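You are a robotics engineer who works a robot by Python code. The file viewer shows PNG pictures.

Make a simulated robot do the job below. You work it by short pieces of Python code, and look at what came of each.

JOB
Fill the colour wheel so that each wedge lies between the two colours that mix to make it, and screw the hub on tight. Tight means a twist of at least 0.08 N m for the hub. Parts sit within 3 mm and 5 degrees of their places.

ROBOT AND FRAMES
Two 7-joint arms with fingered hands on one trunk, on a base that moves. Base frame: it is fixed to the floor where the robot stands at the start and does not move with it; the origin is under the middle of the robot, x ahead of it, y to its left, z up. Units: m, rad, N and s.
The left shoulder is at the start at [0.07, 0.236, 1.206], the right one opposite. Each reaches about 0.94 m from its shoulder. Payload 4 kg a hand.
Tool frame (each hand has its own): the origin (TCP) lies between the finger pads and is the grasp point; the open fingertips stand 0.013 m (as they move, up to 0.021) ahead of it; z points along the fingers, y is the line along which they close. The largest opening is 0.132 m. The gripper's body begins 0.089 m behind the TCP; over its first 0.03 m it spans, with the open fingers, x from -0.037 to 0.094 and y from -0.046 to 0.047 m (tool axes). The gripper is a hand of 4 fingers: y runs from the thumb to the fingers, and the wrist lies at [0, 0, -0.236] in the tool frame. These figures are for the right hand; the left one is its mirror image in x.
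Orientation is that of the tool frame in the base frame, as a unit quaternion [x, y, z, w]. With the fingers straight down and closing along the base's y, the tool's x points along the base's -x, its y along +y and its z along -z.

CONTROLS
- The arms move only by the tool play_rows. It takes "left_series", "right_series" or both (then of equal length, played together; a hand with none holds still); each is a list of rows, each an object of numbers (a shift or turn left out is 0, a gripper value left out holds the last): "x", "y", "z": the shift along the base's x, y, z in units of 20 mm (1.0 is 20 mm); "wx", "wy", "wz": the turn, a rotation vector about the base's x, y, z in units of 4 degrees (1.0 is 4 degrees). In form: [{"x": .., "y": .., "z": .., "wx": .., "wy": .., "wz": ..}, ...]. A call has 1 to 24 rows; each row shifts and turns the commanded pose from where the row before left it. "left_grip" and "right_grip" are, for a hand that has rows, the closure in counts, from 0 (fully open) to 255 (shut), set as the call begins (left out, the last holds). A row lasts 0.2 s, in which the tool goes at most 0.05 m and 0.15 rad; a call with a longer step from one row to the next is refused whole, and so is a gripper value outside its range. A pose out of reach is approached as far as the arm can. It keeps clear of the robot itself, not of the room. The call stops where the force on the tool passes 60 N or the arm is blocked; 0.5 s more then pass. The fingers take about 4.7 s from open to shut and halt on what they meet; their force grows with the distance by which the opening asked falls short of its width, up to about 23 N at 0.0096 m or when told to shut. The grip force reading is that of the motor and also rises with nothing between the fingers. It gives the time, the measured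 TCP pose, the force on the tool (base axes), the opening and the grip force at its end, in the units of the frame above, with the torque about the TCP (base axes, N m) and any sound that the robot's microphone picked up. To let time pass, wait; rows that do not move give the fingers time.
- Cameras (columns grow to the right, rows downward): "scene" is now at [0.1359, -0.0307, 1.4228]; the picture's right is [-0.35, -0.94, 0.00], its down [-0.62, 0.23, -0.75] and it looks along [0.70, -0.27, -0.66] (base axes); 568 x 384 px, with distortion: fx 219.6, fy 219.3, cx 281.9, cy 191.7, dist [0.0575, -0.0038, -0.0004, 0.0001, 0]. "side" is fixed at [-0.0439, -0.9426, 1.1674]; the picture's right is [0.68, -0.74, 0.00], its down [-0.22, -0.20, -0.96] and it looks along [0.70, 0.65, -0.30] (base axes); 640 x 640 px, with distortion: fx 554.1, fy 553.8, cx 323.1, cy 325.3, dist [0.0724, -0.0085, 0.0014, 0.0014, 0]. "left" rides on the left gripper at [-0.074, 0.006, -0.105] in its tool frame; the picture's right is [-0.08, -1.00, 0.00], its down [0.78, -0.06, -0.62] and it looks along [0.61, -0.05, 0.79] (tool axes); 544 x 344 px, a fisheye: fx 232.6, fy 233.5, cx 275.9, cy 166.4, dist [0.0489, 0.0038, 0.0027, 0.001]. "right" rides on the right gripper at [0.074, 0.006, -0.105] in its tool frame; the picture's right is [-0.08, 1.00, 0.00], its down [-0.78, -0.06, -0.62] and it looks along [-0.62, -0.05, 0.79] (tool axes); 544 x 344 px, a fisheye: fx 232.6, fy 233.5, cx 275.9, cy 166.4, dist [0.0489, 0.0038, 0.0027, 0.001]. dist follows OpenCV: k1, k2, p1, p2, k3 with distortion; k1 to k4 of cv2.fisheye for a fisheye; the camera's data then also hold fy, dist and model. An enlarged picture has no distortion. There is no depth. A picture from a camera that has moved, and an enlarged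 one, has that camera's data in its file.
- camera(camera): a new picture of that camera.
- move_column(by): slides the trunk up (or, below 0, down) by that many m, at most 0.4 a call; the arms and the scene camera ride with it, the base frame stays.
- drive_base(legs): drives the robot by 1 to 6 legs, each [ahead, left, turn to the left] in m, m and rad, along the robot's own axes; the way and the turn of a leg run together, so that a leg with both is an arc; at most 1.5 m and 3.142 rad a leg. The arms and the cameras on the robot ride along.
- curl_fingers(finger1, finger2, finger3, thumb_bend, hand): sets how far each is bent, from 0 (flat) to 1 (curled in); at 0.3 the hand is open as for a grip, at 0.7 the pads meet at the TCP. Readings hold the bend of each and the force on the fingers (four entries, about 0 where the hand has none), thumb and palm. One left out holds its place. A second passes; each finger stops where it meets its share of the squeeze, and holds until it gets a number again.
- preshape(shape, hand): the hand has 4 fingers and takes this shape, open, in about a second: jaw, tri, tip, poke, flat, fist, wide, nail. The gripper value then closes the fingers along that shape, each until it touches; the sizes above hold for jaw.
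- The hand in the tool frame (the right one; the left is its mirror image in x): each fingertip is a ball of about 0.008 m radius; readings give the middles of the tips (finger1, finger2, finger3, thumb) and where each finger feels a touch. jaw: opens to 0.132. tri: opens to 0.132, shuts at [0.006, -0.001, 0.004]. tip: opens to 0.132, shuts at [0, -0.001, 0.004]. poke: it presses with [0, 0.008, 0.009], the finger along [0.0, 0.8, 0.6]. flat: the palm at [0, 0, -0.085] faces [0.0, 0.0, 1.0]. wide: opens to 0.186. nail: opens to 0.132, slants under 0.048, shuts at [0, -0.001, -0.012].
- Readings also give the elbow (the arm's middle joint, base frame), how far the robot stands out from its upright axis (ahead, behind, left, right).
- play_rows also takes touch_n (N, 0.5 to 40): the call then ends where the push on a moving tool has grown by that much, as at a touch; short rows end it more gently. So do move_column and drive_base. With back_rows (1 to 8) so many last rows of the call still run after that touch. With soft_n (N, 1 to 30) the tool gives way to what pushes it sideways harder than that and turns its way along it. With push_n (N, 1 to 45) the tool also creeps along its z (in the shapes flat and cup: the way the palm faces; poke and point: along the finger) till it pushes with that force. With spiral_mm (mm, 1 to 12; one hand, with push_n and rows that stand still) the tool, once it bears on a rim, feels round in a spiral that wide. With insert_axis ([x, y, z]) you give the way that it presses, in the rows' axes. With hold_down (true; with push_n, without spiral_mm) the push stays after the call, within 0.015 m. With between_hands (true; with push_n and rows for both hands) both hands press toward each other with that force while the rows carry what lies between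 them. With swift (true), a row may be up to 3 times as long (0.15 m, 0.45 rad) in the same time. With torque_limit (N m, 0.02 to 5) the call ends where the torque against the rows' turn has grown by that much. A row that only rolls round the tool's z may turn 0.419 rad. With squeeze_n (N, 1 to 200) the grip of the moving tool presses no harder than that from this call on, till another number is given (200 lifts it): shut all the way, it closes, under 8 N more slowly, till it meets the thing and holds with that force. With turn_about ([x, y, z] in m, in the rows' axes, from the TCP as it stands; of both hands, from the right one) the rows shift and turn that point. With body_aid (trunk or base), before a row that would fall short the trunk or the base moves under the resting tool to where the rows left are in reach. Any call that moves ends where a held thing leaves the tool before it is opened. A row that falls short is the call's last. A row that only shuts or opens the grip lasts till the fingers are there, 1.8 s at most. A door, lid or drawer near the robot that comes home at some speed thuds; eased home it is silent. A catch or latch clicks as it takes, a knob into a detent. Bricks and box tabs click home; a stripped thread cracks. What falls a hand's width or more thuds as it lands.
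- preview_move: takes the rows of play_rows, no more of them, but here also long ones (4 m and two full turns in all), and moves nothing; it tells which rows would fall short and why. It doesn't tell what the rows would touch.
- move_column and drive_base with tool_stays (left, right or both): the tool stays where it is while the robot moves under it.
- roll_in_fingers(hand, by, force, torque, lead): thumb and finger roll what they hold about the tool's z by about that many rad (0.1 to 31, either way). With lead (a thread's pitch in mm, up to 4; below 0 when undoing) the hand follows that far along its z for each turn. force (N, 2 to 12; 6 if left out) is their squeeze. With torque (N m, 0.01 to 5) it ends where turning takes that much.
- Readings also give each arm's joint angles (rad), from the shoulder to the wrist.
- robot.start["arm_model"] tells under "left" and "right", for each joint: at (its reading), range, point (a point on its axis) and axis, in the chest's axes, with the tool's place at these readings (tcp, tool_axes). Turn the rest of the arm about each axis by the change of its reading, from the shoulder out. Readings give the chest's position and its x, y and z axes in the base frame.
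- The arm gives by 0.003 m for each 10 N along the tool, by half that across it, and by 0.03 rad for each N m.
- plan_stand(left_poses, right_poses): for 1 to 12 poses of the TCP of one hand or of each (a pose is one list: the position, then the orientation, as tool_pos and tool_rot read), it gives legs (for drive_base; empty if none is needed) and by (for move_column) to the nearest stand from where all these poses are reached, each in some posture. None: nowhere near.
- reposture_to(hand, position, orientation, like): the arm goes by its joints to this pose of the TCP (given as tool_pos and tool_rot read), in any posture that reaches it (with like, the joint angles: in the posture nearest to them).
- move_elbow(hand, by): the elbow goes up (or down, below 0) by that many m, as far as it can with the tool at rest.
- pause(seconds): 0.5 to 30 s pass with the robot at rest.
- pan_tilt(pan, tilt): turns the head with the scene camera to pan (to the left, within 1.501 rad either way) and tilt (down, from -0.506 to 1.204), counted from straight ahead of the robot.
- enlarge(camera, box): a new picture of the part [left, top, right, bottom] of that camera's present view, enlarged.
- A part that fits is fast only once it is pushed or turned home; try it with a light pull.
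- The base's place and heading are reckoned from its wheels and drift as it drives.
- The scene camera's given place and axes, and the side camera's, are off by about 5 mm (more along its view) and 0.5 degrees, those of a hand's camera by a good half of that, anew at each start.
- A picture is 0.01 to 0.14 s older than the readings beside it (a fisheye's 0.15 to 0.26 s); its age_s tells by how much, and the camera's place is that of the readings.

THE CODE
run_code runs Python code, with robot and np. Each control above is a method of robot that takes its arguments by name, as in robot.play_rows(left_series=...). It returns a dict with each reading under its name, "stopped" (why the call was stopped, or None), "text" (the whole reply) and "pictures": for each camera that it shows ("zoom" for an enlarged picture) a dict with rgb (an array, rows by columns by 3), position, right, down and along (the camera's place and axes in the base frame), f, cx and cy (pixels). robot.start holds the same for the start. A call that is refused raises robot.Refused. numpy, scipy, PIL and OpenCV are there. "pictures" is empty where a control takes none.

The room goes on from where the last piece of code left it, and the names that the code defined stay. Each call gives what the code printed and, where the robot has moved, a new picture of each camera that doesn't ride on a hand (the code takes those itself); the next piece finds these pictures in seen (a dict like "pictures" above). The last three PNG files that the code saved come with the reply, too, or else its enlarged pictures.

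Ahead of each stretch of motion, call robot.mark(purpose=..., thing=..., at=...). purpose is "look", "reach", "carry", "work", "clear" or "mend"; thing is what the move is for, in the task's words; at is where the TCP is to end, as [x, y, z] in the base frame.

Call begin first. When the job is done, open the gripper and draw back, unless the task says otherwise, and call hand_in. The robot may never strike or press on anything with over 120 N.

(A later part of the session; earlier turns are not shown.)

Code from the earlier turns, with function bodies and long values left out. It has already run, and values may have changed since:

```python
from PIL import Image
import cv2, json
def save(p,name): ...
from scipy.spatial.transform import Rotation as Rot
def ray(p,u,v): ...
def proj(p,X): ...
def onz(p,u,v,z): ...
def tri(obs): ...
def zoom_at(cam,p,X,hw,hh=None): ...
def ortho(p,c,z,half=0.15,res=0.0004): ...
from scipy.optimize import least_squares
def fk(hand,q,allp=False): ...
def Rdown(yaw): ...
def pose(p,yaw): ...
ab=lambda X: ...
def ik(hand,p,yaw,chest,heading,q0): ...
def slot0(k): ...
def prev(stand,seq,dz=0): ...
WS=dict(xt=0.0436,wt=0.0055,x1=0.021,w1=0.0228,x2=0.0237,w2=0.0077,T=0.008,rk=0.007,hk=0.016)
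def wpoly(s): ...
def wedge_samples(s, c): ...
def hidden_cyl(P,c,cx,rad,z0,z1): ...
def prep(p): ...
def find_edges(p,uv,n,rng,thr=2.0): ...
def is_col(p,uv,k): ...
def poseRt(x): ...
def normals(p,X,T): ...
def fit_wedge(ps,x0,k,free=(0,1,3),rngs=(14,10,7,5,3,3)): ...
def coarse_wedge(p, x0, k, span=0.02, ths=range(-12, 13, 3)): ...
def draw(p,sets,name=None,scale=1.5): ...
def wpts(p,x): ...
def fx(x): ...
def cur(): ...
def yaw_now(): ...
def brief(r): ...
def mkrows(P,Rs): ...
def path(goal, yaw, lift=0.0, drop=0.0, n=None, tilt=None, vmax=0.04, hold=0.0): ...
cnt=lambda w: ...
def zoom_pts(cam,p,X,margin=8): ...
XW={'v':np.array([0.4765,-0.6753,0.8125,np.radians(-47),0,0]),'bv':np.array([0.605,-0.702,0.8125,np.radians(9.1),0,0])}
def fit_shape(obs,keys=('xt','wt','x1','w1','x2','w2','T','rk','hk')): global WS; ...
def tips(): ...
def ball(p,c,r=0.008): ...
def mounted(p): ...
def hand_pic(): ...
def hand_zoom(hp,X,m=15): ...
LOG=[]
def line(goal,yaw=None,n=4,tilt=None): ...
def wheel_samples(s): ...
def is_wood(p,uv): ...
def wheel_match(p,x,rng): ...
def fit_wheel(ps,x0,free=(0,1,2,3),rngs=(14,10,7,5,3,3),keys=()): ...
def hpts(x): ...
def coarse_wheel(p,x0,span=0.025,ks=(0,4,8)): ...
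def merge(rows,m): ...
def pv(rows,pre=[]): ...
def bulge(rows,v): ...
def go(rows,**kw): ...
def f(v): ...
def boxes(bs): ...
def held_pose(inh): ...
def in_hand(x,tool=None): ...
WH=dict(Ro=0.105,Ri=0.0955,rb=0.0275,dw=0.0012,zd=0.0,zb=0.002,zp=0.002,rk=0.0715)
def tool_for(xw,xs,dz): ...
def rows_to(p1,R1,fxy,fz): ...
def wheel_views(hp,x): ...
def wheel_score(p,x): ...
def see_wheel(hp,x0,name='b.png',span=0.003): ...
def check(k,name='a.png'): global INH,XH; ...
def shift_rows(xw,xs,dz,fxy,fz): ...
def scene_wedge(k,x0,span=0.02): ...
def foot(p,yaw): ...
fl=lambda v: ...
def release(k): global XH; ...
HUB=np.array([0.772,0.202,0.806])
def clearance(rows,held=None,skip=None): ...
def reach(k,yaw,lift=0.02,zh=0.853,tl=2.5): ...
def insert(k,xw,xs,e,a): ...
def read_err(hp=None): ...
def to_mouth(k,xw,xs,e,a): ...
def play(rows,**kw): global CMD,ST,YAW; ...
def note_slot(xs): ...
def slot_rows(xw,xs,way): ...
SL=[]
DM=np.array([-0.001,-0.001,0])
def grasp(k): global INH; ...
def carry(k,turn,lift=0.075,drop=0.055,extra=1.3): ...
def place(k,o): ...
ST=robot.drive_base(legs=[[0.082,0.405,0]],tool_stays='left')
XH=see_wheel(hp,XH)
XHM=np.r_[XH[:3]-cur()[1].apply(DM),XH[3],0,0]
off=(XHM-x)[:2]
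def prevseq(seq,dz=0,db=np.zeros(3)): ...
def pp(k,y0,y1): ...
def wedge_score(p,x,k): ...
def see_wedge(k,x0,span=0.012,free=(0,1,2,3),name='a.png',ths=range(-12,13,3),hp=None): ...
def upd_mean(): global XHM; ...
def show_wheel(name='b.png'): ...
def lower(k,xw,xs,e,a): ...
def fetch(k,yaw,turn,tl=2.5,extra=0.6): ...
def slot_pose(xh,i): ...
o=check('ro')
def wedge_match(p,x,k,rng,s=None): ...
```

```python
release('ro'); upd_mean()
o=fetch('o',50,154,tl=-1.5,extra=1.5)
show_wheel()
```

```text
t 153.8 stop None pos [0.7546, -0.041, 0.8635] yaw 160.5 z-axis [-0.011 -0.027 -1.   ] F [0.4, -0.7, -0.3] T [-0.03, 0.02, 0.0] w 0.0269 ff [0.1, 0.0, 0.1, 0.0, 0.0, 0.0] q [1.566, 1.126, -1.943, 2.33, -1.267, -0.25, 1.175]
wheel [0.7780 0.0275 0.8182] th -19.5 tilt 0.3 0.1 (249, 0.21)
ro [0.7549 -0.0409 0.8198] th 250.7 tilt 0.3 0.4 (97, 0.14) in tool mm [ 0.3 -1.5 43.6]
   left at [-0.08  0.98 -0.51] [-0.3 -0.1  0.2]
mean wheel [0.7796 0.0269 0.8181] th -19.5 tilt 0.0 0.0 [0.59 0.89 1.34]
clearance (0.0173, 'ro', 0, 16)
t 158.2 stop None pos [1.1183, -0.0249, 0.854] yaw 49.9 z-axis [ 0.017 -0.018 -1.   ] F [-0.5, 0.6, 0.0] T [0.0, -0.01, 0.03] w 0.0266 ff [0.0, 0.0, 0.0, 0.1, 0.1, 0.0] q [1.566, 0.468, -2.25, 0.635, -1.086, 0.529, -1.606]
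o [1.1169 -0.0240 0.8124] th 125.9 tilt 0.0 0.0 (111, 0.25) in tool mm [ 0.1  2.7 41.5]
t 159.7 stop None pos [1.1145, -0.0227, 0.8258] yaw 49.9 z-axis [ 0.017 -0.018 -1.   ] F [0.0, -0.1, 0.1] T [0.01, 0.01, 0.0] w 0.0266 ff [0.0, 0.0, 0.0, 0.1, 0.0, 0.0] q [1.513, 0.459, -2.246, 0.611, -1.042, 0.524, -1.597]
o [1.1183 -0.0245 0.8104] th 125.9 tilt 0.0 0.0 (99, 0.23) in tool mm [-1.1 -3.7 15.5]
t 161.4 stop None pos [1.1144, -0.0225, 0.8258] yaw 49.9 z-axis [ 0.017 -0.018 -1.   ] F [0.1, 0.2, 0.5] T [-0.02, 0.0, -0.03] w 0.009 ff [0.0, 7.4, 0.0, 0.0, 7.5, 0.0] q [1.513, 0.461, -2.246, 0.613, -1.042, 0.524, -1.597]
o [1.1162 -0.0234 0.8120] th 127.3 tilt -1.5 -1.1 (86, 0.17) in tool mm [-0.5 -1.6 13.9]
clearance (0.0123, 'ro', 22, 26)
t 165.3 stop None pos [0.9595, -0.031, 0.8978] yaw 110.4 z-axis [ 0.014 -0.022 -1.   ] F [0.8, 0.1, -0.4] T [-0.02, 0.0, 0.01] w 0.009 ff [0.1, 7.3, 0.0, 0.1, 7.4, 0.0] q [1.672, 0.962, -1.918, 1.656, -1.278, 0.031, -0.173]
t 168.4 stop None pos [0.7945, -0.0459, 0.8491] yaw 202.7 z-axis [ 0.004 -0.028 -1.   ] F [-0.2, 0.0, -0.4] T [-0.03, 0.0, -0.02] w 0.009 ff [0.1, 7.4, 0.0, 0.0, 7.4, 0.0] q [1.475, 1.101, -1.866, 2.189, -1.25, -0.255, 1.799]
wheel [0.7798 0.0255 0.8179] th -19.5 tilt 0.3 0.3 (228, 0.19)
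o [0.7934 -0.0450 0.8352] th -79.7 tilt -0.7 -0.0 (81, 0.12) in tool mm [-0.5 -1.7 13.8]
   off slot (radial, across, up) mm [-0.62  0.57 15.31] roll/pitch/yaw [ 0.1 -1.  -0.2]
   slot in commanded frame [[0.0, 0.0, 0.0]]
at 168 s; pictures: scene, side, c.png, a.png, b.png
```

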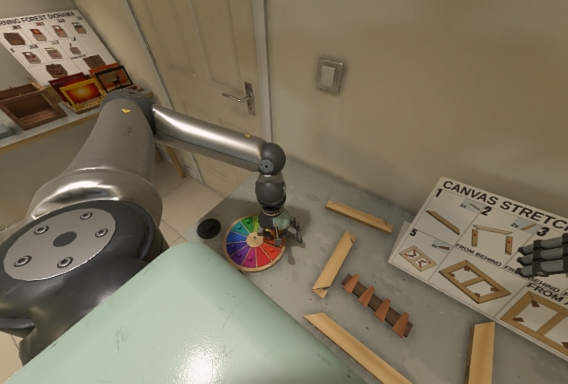

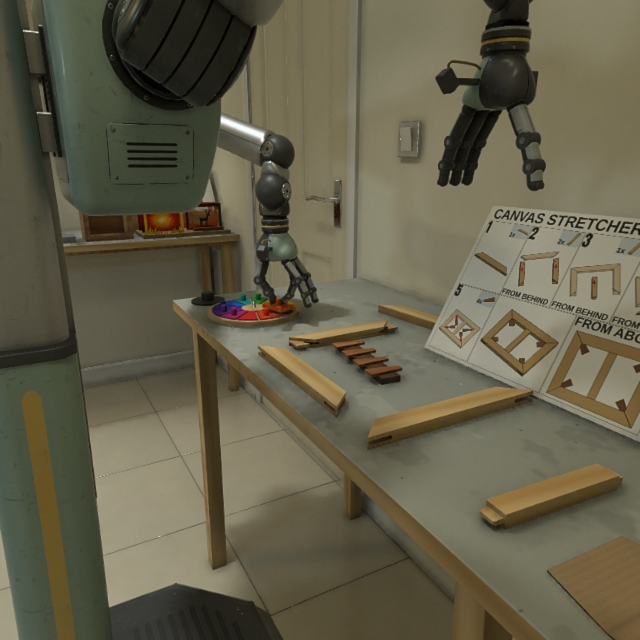

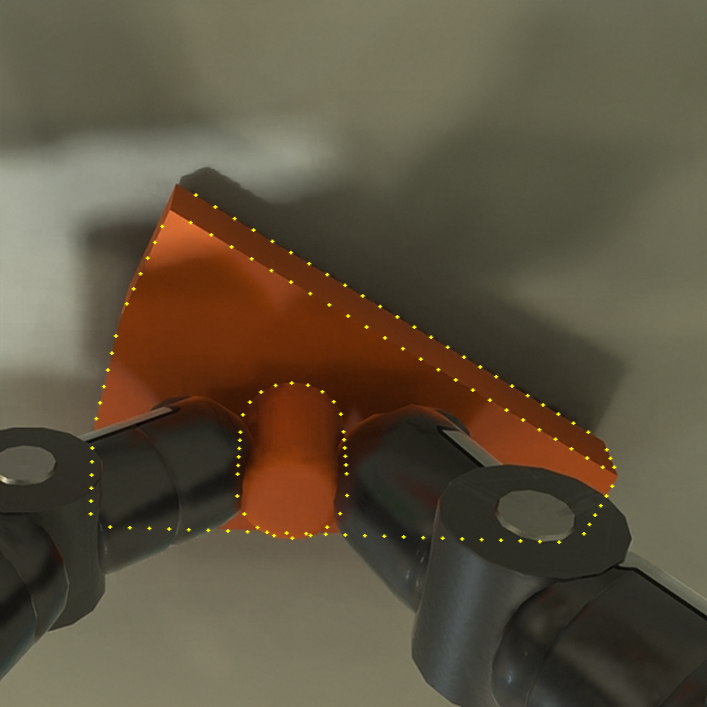

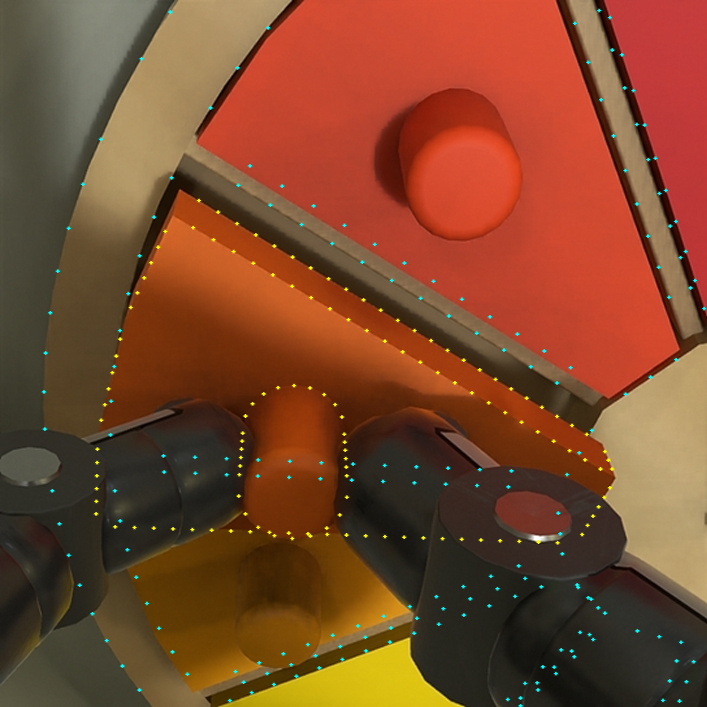

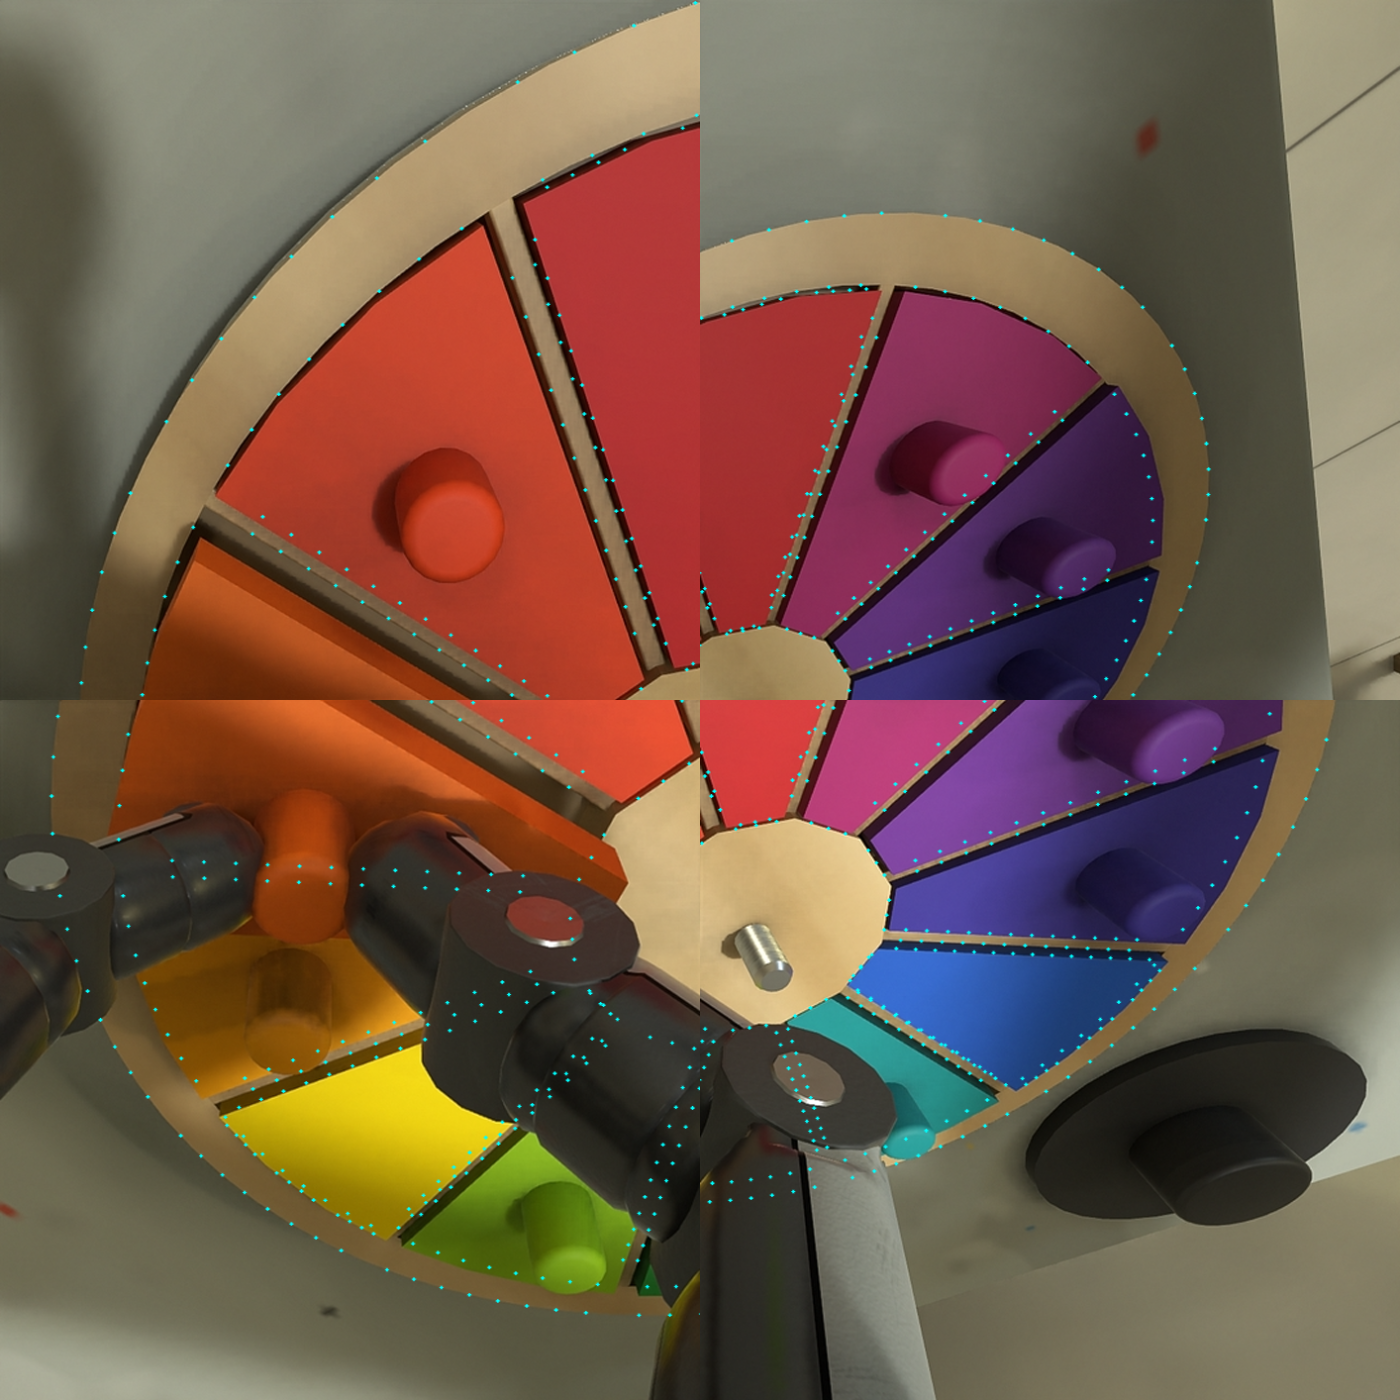

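```python
xw,xs,e,a=place('o',o)
```

```text
t 170.4 stop stopped in row 7 (left hand): the force on the tool changed by as much as was asked; the commanded pose now lies on the row's line, as far along as the tool got pos [0.7927, -0.0457, 0.8342] yaw 202.7 z-axis [ 0.006 -0.029 -1.   ] F [1.0, 1.1, 1.1] T [0.0, -0.05, 0.01] w 0.0095 ff [0.1, 7.7, 0.1, 0.1, 8.4, 0.0] q [1.436, 1.087, -1.874, 2.162, -1.215, -0.286, 1.777]
wheel [0.7794 0.0270 0.8188] th -19.0 tilt 0.2 0.3 (227, 0.43)
o [0.7918 -0.0445 0.8208] th -79.6 tilt -0.1 0.3 (55, 0.14) in tool mm [-0.4 -1.8 13.4]
   off slot (radial, across, up) mm [ 0.3  -1.46 -0.15] roll/pitch/yaw [ 0.  -0.3 -0.6]
   slot in commanded frame [[0.0, 0.0, 0.0]]
at 170 s; pictures: scene, side, a.png
```

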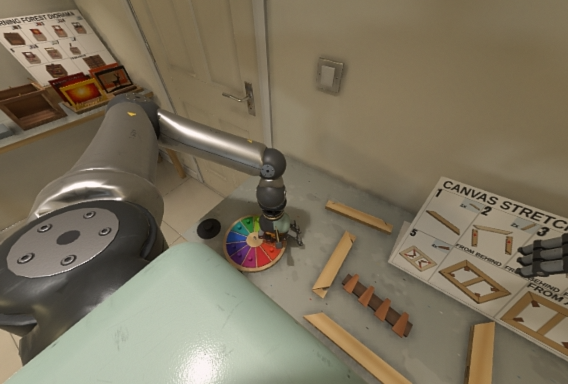

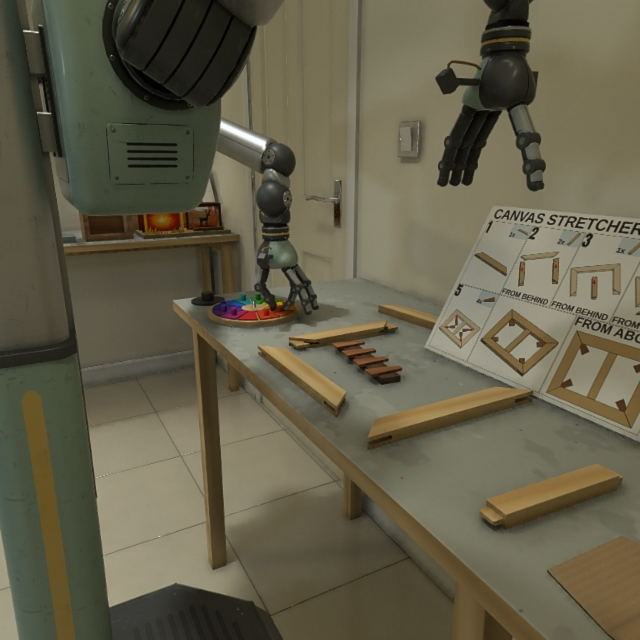

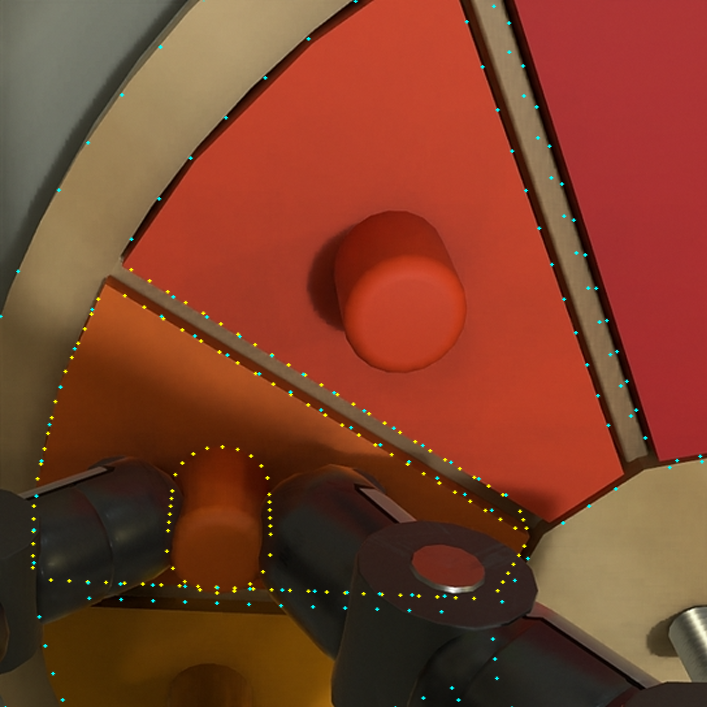

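```python
XH[3]=XHM[3]
release('o'); upd_mean()
hp=hand_pic(); save(hp,'l.png')
sc=robot.camera(camera='scene')['pictures']['scene']
def circ(c,r_,z,n=48): t=np.linspace(0,2*np.pi,n,endpoint=False); return np.stack([c[0]+r_*np.cos(t),c[1]+r_*np.sin(t),0*t+z],1)
hs=zoom_pts('scene',sc,circ(HUB,.05,.81),14)
hh=hand_zoom(hp,np.r_[circ(HUB,.05,.806),circ(HUB,.02,.83)],10)
st=hand_zoom(hp,np.r_[circ(XH,.012,.82),circ(XH,.012,.84)],10)
draw(st,[(circ(XH,.003,XH[2]+.003,16),(0,255,255)),(circ(XH,.003,XH[2]+.018,16),(255,0,255))],'a.png',1.3)
Image.fromarray(np.hstack([cv2.resize(np.asarray(hs['rgb']),(807,544)),cv2.resize(np.asarray(hh['rgb']),(544,544))])).save('c.png'); print(hs['rgb'].shape,hh['rgb'].shape)
```

```text
t 173.2 stop None pos [0.7912, -0.0449, 0.8635] yaw 202.7 z-axis [ 0.006 -0.029 -1.   ] F [0.4, -0.1, 0.8] T [0.03, -0.02, -0.01] w 0.0278 ff [0.1, 0.1, 0.0, 0.0, 0.0, 0.1] q [1.492, 1.114, -1.834, 2.218, -1.29, -0.232, 1.822]
wheel [0.7780 0.0272 0.8168] th -19.4 tilt 0.2 0.2 (200, 0.33)
o [0.7909 -0.0444 0.8183] th 280.2 tilt -0.0 0.5 (93, 0.1) in tool mm [ 0.2 -1.9 45.2]
   left at [ 0.51 -0.42 -0.59] [-0.3 -0.2 -0.4]
mean wheel [0.7797 0.0267 0.8181] th -19.5 tilt 0.0 0.0 [0.69 0.93 1.27]
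(383, 568, 3) (544, 544, 3)
at 173 s; pictures: scene, side, l.png, a.png, c.png
```

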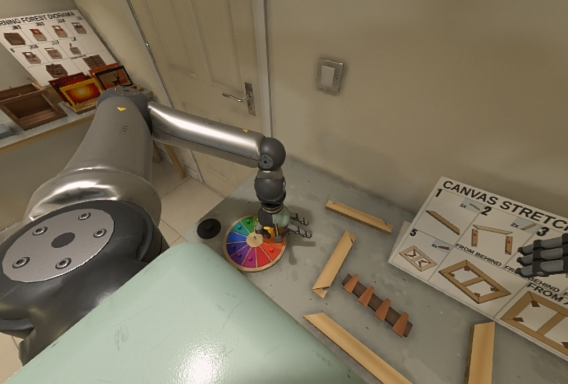

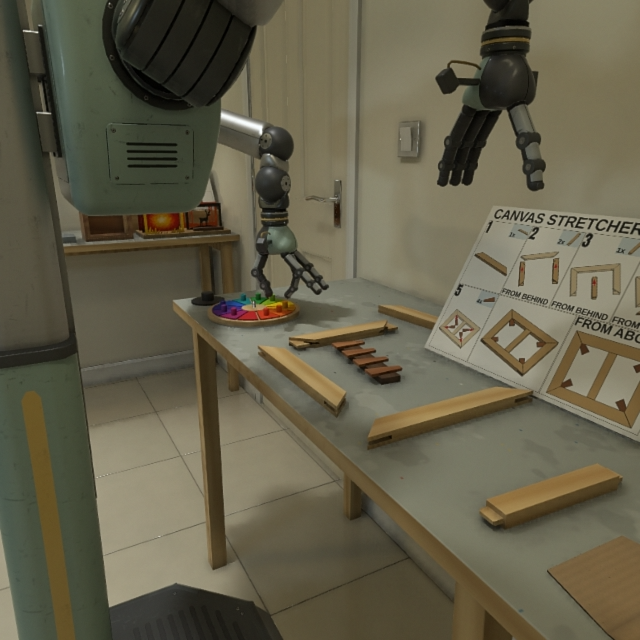

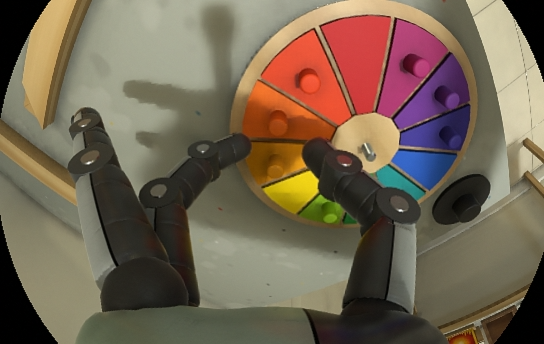

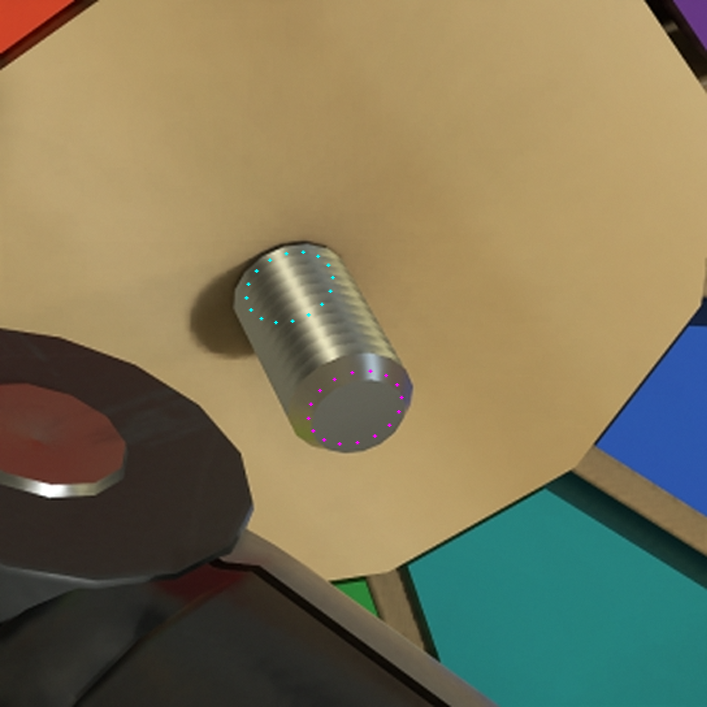

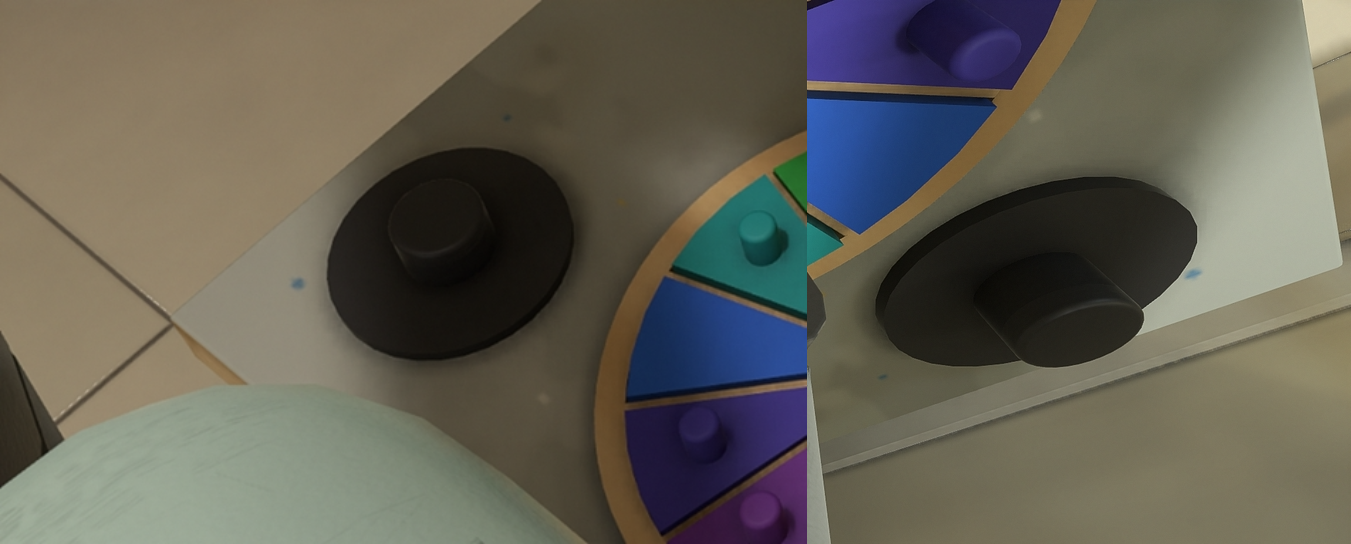

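```python
HS=dict(Rd=0.040,Td=0.004,rk=0.015,hk=0.018)
def hub_samples(s,c):
    P=[];T=[];K=[]; ph=np.arctan2(c[1],c[0]); d=np.hypot(c[0],c[1])
    def add(r_,z,a,k): P.append([r_*np.cos(a),r_*np.sin(a),z]);T.append([-np.sin(a),np.cos(a),0]);K.append(k)
    al=np.arccos(min(0.04/d,1))
    for a in np.linspace(-np.pi,np.pi,96,endpoint=False):
        if abs(a)<al-.15: add(s['Rd'],-s['Td'],ph+a,0)
        if abs(a)<al-.4: add(s['Rd'],0,ph+a,1)
        if abs(a)>al+.05: add(s['Rd'],0,ph+a,0)
    al=np.arccos(min(0.015/d,1)); rr=0.002
    for a in np.linspace(-al*.8,al*.8,12): add(s['rk'],0,ph+a,2)
    for a in np.linspace(al+.2,2*np.pi-al-.2,16):
        u=np.array([np.cos(ph+a),np.sin(ph+a),0]); m=(s['rk']-rr)*u+[0,0,s['hk']-rr]; v=c-m; e=np.arctan2(-(v@u),v[2])
        add(s['rk']-rr+rr*np.cos(e),s['hk']-rr+rr*np.sin(e),ph+a,3)
    return np.array(P),np.array(T),np.array(K)
def val(p,uv):
    H,W=p['_g'].shape[:2]; return p['_hsv'][np.clip(uv[:,1].round().astype(int),0,H-1),np.clip(uv[:,0].round().astype(int),0,W-1)]
def fit_hub(ps,x0,free=(0,1,2),rngs=(25,18,12,8,5,3,3),keys=()):
    x=np.array(x0,float); free=list(free)
    for rg in rngs:
        M=[]
        for p in ps:
            R,t=poseRt(x); c=R.T@(p['position']-t); P,T,K=hub_samples(HS,c); uv,n=normals(p,P@R.T+t,T@R.T); E,ok=find_edges(p,uv,n,rg,1.2)
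            vi,vo=val(p,E-3*n),val(p,E+3*n)
            ok&=np.where(K==0,(vi[:,2]<0.3)&(vi[:,1]<0.55)&(vo[:,2]>vi[:,2]*1.25),rg<=8)&~((K<2)&hidden_cyl(P,c,(0,0),HS['rk']+.001,0,HS['hk']+.001)); M.append((c,E,n,ok,np.where(K==0,1,.5)))
        def f(v):
            y=x.copy();y[free]=v[:len(free)];R,t=poseRt(y); s={**HS,**dict(zip(keys,v[len(free):]))}
            return np.concatenate([(((proj(p,hub_samples(s,c)[0]@R.T+t)-E)*n).sum(1)*w)[ok] for p,(c,E,n,ok,w) in zip(ps,M)])
        s=least_squares(f,np.r_[x[free],[HS[k] for k in keys]],loss='cauchy',f_scale=max(rg/4,.7),x_scale=np.r_[np.array([1,1,1,30,30,30])[free],np.ones(len(keys))]*1e-3)
        x[free]=s.x[:len(free)]; HS.update(zip(keys,map(float,s.x[len(free):])))
    return x,(len(s.fun),round(float(np.median(np.abs(s.fun))),2))
def bpts(p,x): R,t=poseRt(x); return hub_samples(HS,R.T@(p['position']-t))[0]@R.T+t
c0=onz(hs,450*568/807,251*383/544,0.8065); xb,q=fit_hub([hs],[*c0,0,0,0],free=(0,1)); print('scene',fx(xb),q)
xb[:2]+=off; xb,q=fit_hub([hh],xb,free=(0,1)); print('hand',fx(xb),q)
XB=xb.copy(); HUB=XB[:3].copy()
rows=path([XB[0],XB[1],0.856],240,lift=0.015,drop=0.025,vmax=0.045,tilt=Rdown(240).apply([-np.radians(1),0,0])); c=clearance(rows); print(c); assert c[0]>0.006 and np.hypot(XB[0]-.776,XB[1]-.203)<0.012
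robot.mark(purpose='reach',thing='hub',at=fl(XB[:3]+[0,0,0.016])); go(rows,left_grip=cnt(0.044))
hp=hand_pic(); hz=hand_zoom(hp,bpts(hp,XB),14); save(hp,'l.png')
xb,q=fit_hub([hz],XB); print(fx(xb),q)
xb,q=fit_hub([hz],xb,rngs=(8,8,5,3,3),keys=('Td','rk','hk')); print(fx(xb),q,HS)
x5,q=fit_hub([hz],xb,rngs=(5,3,3),free=(0,1,2,4,5)); print(fx(x5),q)
draw(hz,[(bpts(hz,xb),(255,255,0))],'a.png',1.6)
```

```text
scene [0.7845 0.1947 0.8065] th 0.0 tilt 0.0 0.0 (105, 0.46)
hand [0.7783 0.2037 0.8065] th 0.0 tilt 0.0 0.0 (76, 0.79)
(0.0103, 'hub', 9, 10)
t 175.6 stop None pos [0.778, 0.2045, 0.855] yaw 240.2 z-axis [ 0.01 -0.01 -1.  ] F [0.4, 0.6, 0.5] T [-0.03, 0.01, 0.05] w 0.0432 ff [0.0, 0.0, 0.0, 0.1, 0.0, 0.1] q [1.492, 1.798, -1.878, 2.087, -1.206, -0.169, 1.655]
[0.7767 0.2026 0.8113] th 0.0 tilt 0.0 0.0 (123, 0.35)
[0.7768 0.2027 0.8112] th 0.0 tilt 0.0 0.0 (124, 0.2) {'Rd': 0.04, 'Td': 0.004749178615754426, 'rk': 0.015262303821492768, 'hk': 0.019440829411588492}
[0.7768 0.2027 0.8112] th 0.0 tilt 0.2 0.4 (126, 0.14)
at 176 s; pictures: scene, side, l.png, a.png
```

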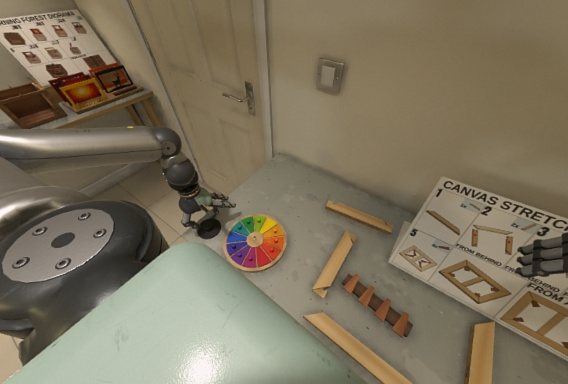

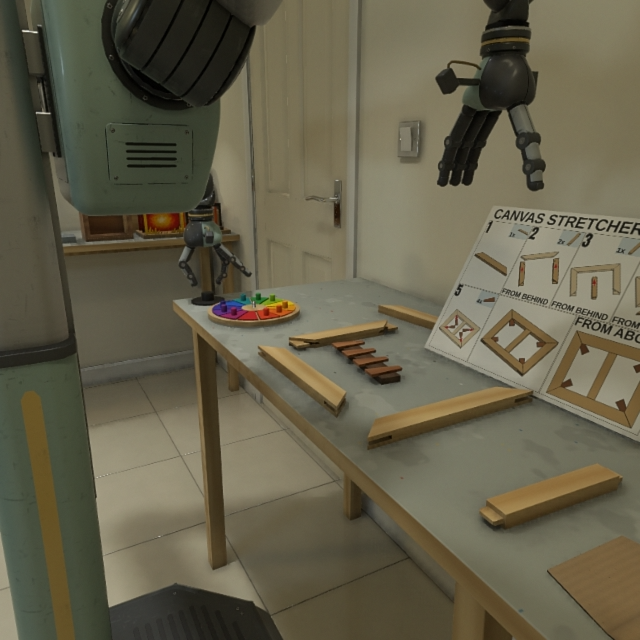

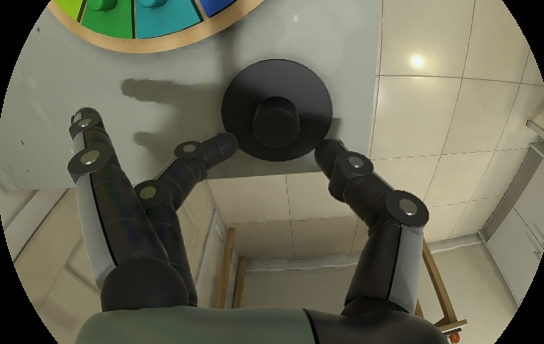

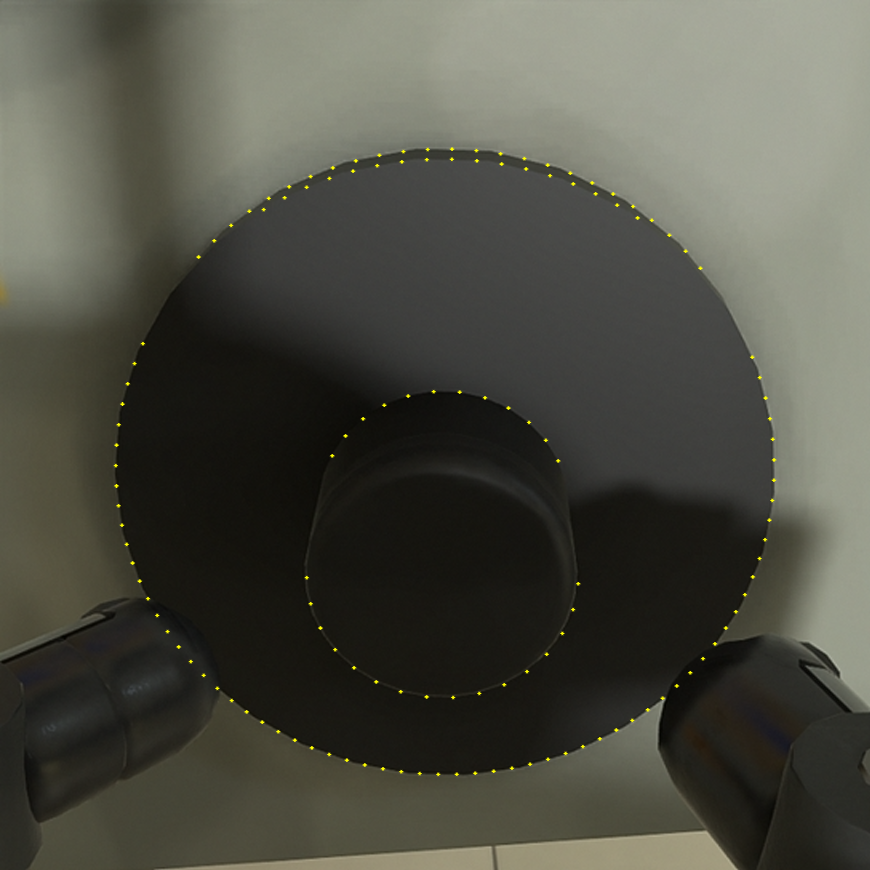

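```python
xj,q=fit_hub([hz,hh],[.7775,.2035,.8075,0,0,0],keys=('Rd','Td','rk','hk')); print(fx(xj),q,HS)
HS.update(Rd=0.041,Td=0.00487,rk=0.01565,hk=0.0199)
def see_hub(x0,free=(0,1,2),name='a.png',hp=None,rngs=(18,12,8,5,3,3)):
    hp=hp or hand_pic(); hz=hand_zoom(hp,bpts(hp,x0),10)
    x,q=fit_hub([hz],x0,rngs=rngs); x,q=fit_hub([hz],x,free=free,rngs=(8,5,3,3))
    print('hub',fx(x),q,'in tool mm',(in_hand(x)[0]*1000).round(1)); LOG.append(('hub',hz,x))
    if name: draw(hz,[(bpts(hz,x),(255,255,0))],name,1.5)
    return x
XB=see_hub(np.array([.7775,.2040,.8075,0,0,0]),name=None)
tp,tr=cur(); want=np.array([0.0002,-0.0012,0.0168])
play(rows_to(XB[:3]-tr.apply(want),tr,[.5,.9,1,1],[.2,.55,.85,1]),touch_n=4)
XB=see_hub(XB); d=in_hand(XB)[0]-want
if abs(d[0])<0.0015 and abs(d[1])<0.003 and abs(d[2])<0.002:
    play([{}],left_grip=255,squeeze_n=8); print(ST['left_fingertips'],ST['left_bend'])
    XB=see_hub(XB,free=(0,1,2,4,5)); INH=in_hand(XB)
```

```text
[0.7775 0.2042 0.8078] th 0.0 tilt 0.0 0.0 (244, 0.3) {'Rd': 0.04089250709353199, 'Td': 0.00500283270870477, 'rk': 0.015505161004249956, 'hk': 0.020541327386055463}
hub [0.7776 0.2043 0.8075] th 0.0 tilt 0.0 0.0 (129, 0.2) in tool mm [-0.2 -1.  47.5]
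t 177.2 stop None pos [0.7787, 0.2025, 0.8254] yaw 240.0 z-axis [ 0.01 -0.01 -1.  ] F [1.0, -1.1, 1.3] T [0.02, 0.0, -0.03] w 0.0432 ff [0.0, 0.1, 0.0, 0.0, 0.0, 0.0] q [1.442, 1.747, -1.943, 2.04, -1.091, -0.197, 1.639]
hub [0.7781 0.2035 0.8079] th 0.0 tilt 0.0 0.0 (120, 0.26) in tool mm [ 0.6 -1.2 17.5]
t 178.7 stop None pos [0.7788, 0.2027, 0.8255] yaw 240.2 z-axis [ 0.013 -0.011 -1.   ] F [1.0, 0.0, 0.2] T [-0.04, 0.0, -0.03] w 0.0282 ff [0.0, 6.4, 0.1, 0.1, 6.3, 0.0] q [1.442, 1.749, -1.943, 2.042, -1.091, -0.197, 1.637]
[[-0.0224, 0.0938, -0.0049], [0.0006, 0.0199, 0.0048], [0.0232, 0.0945, -0.0051], [0.0002, -0.0237, 0.0035]] [0.1, 0.63, 0.09, 0.61]
hub [0.7788 0.2043 0.8106] th 0.0 tilt -0.6 0.5 (115, 0.15) in tool mm [ 1.4 -1.1 14.8]
at 179 s; pictures: scene, side, a.png
```

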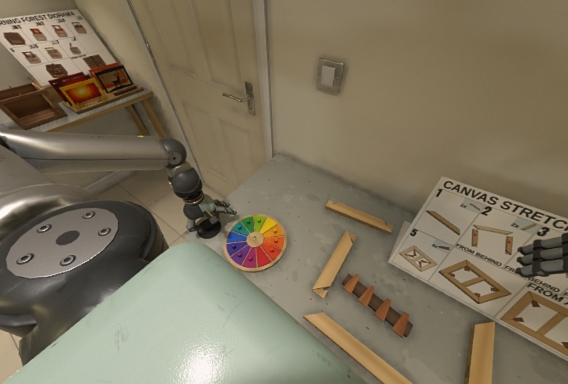

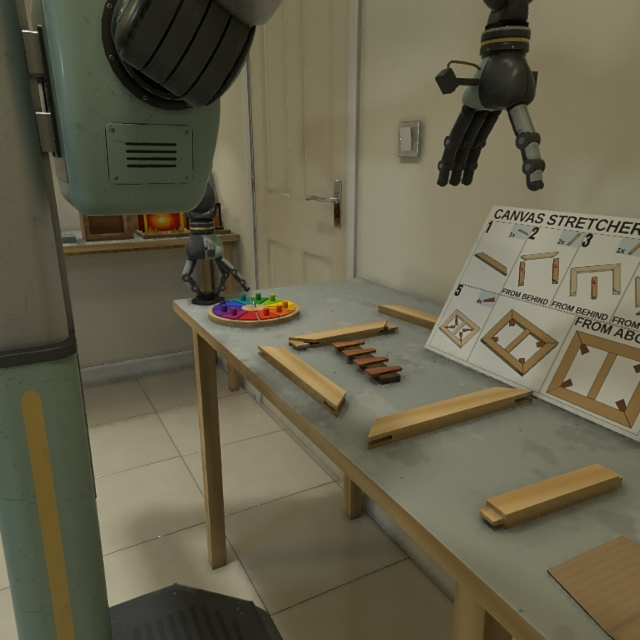

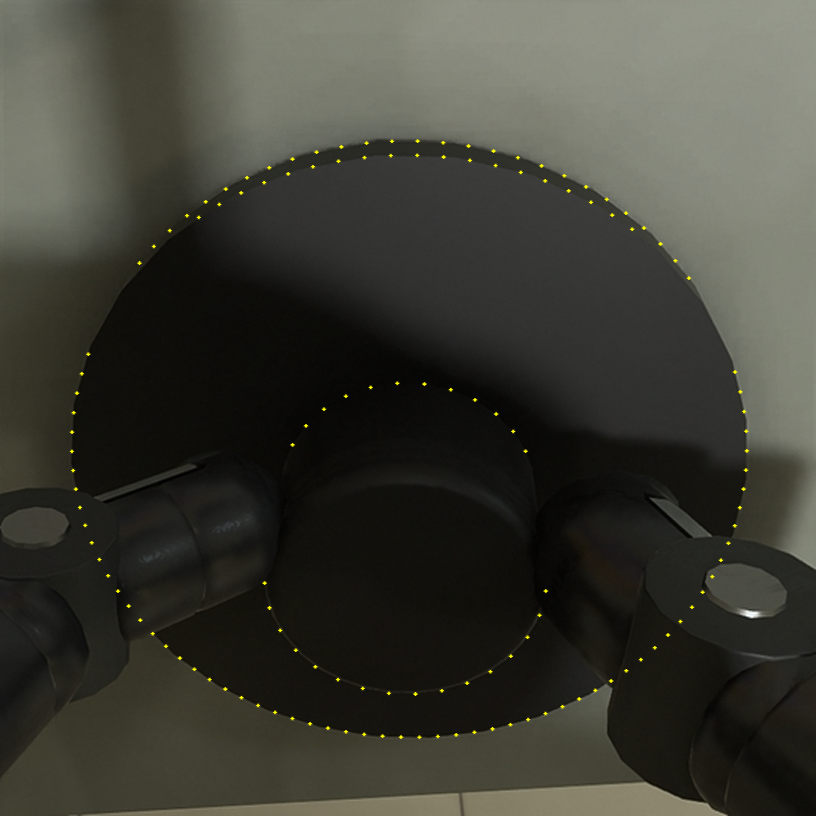

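```python
HUB=None; ZS=0.0181
def hub_goal(xh,dz): R,t=poseRt(xh); return t+R[:,2]*(ZS+HS['Td']+dz)
yaw=264; tilt=Rdown(yaw).apply([-np.radians(1),0,0]); R1=Rot.from_rotvec(tilt)*Rdown(yaw)
end=hub_goal(XHM,0)-R1.apply(INH[0]-DM)
rows=path(end+[0,0,0.005],yaw,lift=0.07,drop=0.025,hold=0.02,tilt=tilt,vmax=0.035)
p=cur()[0]
for q in rows:
    p=p+0.02*np.array([q[a] for a in 'xyz']); d=np.linalg.norm(p[:2]-XHM[:2]); print(round(d,3),round(p[2]-0.0197,4),end=' | ')
    assert d>0.16 or p[2]-0.0197>0.8405
robot.mark(purpose='carry',thing='hub',at=fl(end)); go(rows)
def check_hub(name='a.png'):
    global XH,XB,INH
    hp=hand_pic(); x0=XH.copy(); x0[3]=XHM[3]; XH=see_wheel(hp,x0)
    XB=see_hub(held_pose(INH),free=(0,1,2,4,5),hp=hp,name=name,rngs=(12,8,5,3,3)); INH=in_hand(XB)
    Rb,tb=poseRt(XB); Rh=poseRt(XH)[0]; e=tb-Rb[:,2]*HS['Td']-hub_goal(XH,-HS['Td']); a=np.cross(Rh[:,2],Rb[:,2])
    print('   hole from stud top mm',(e*1000).round(2),'tilt',np.degrees(a).round(1)); return e,a
e,a=check_hub(); show_wheel(); print(ST['left_fingertips'],ST['left_bend'])
```

```text
0.176 0.81 | 0.176 0.8227 | 0.172 0.8434 | 0.15 0.8615 | 0.118 0.8672 | 0.085 0.868 | 0.053 0.8664 | 0.023 0.8628 | 0.003 0.8561 | 0.002 0.8454 | 0.002 0.8412 | t 181.4 stop None pos [0.7806, 0.0255, 0.861] yaw 264.2 z-axis [ 0.015 -0.005 -1.   ] F [0.2, -0.3, -0.1] T [-0.02, 0.03, 0.01] w 0.0287 ff [0.1, 2.9, 0.1, 0.0, 3.0, 0.0] q [1.484, 1.328, -1.854, 2.274, -1.288, -0.267, 2.731]
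wheel [0.7786 0.0264 0.8164] th -19.7 tilt 0.1 0.1 (152, 0.48)
hub [0.7801 0.0267 0.8456] th 24.0 tilt -2.2 0.1 (89, 0.19) in tool mm [ 1.2 -0.8 15.4]
   hole from stud top mm [1.54 0.15 6.2 ] tilt [-2.3  0.   0. ]
[[-0.0236, 0.0881, -0.0015], [0.001, 0.0212, 0.0049], [0.0224, 0.0866, -0.0016], [-0.0002, -0.0236, 0.0034]] [0.18, 0.62, 0.18, 0.61]
at 181 s; pictures: scene, side, a.png, b.png
```

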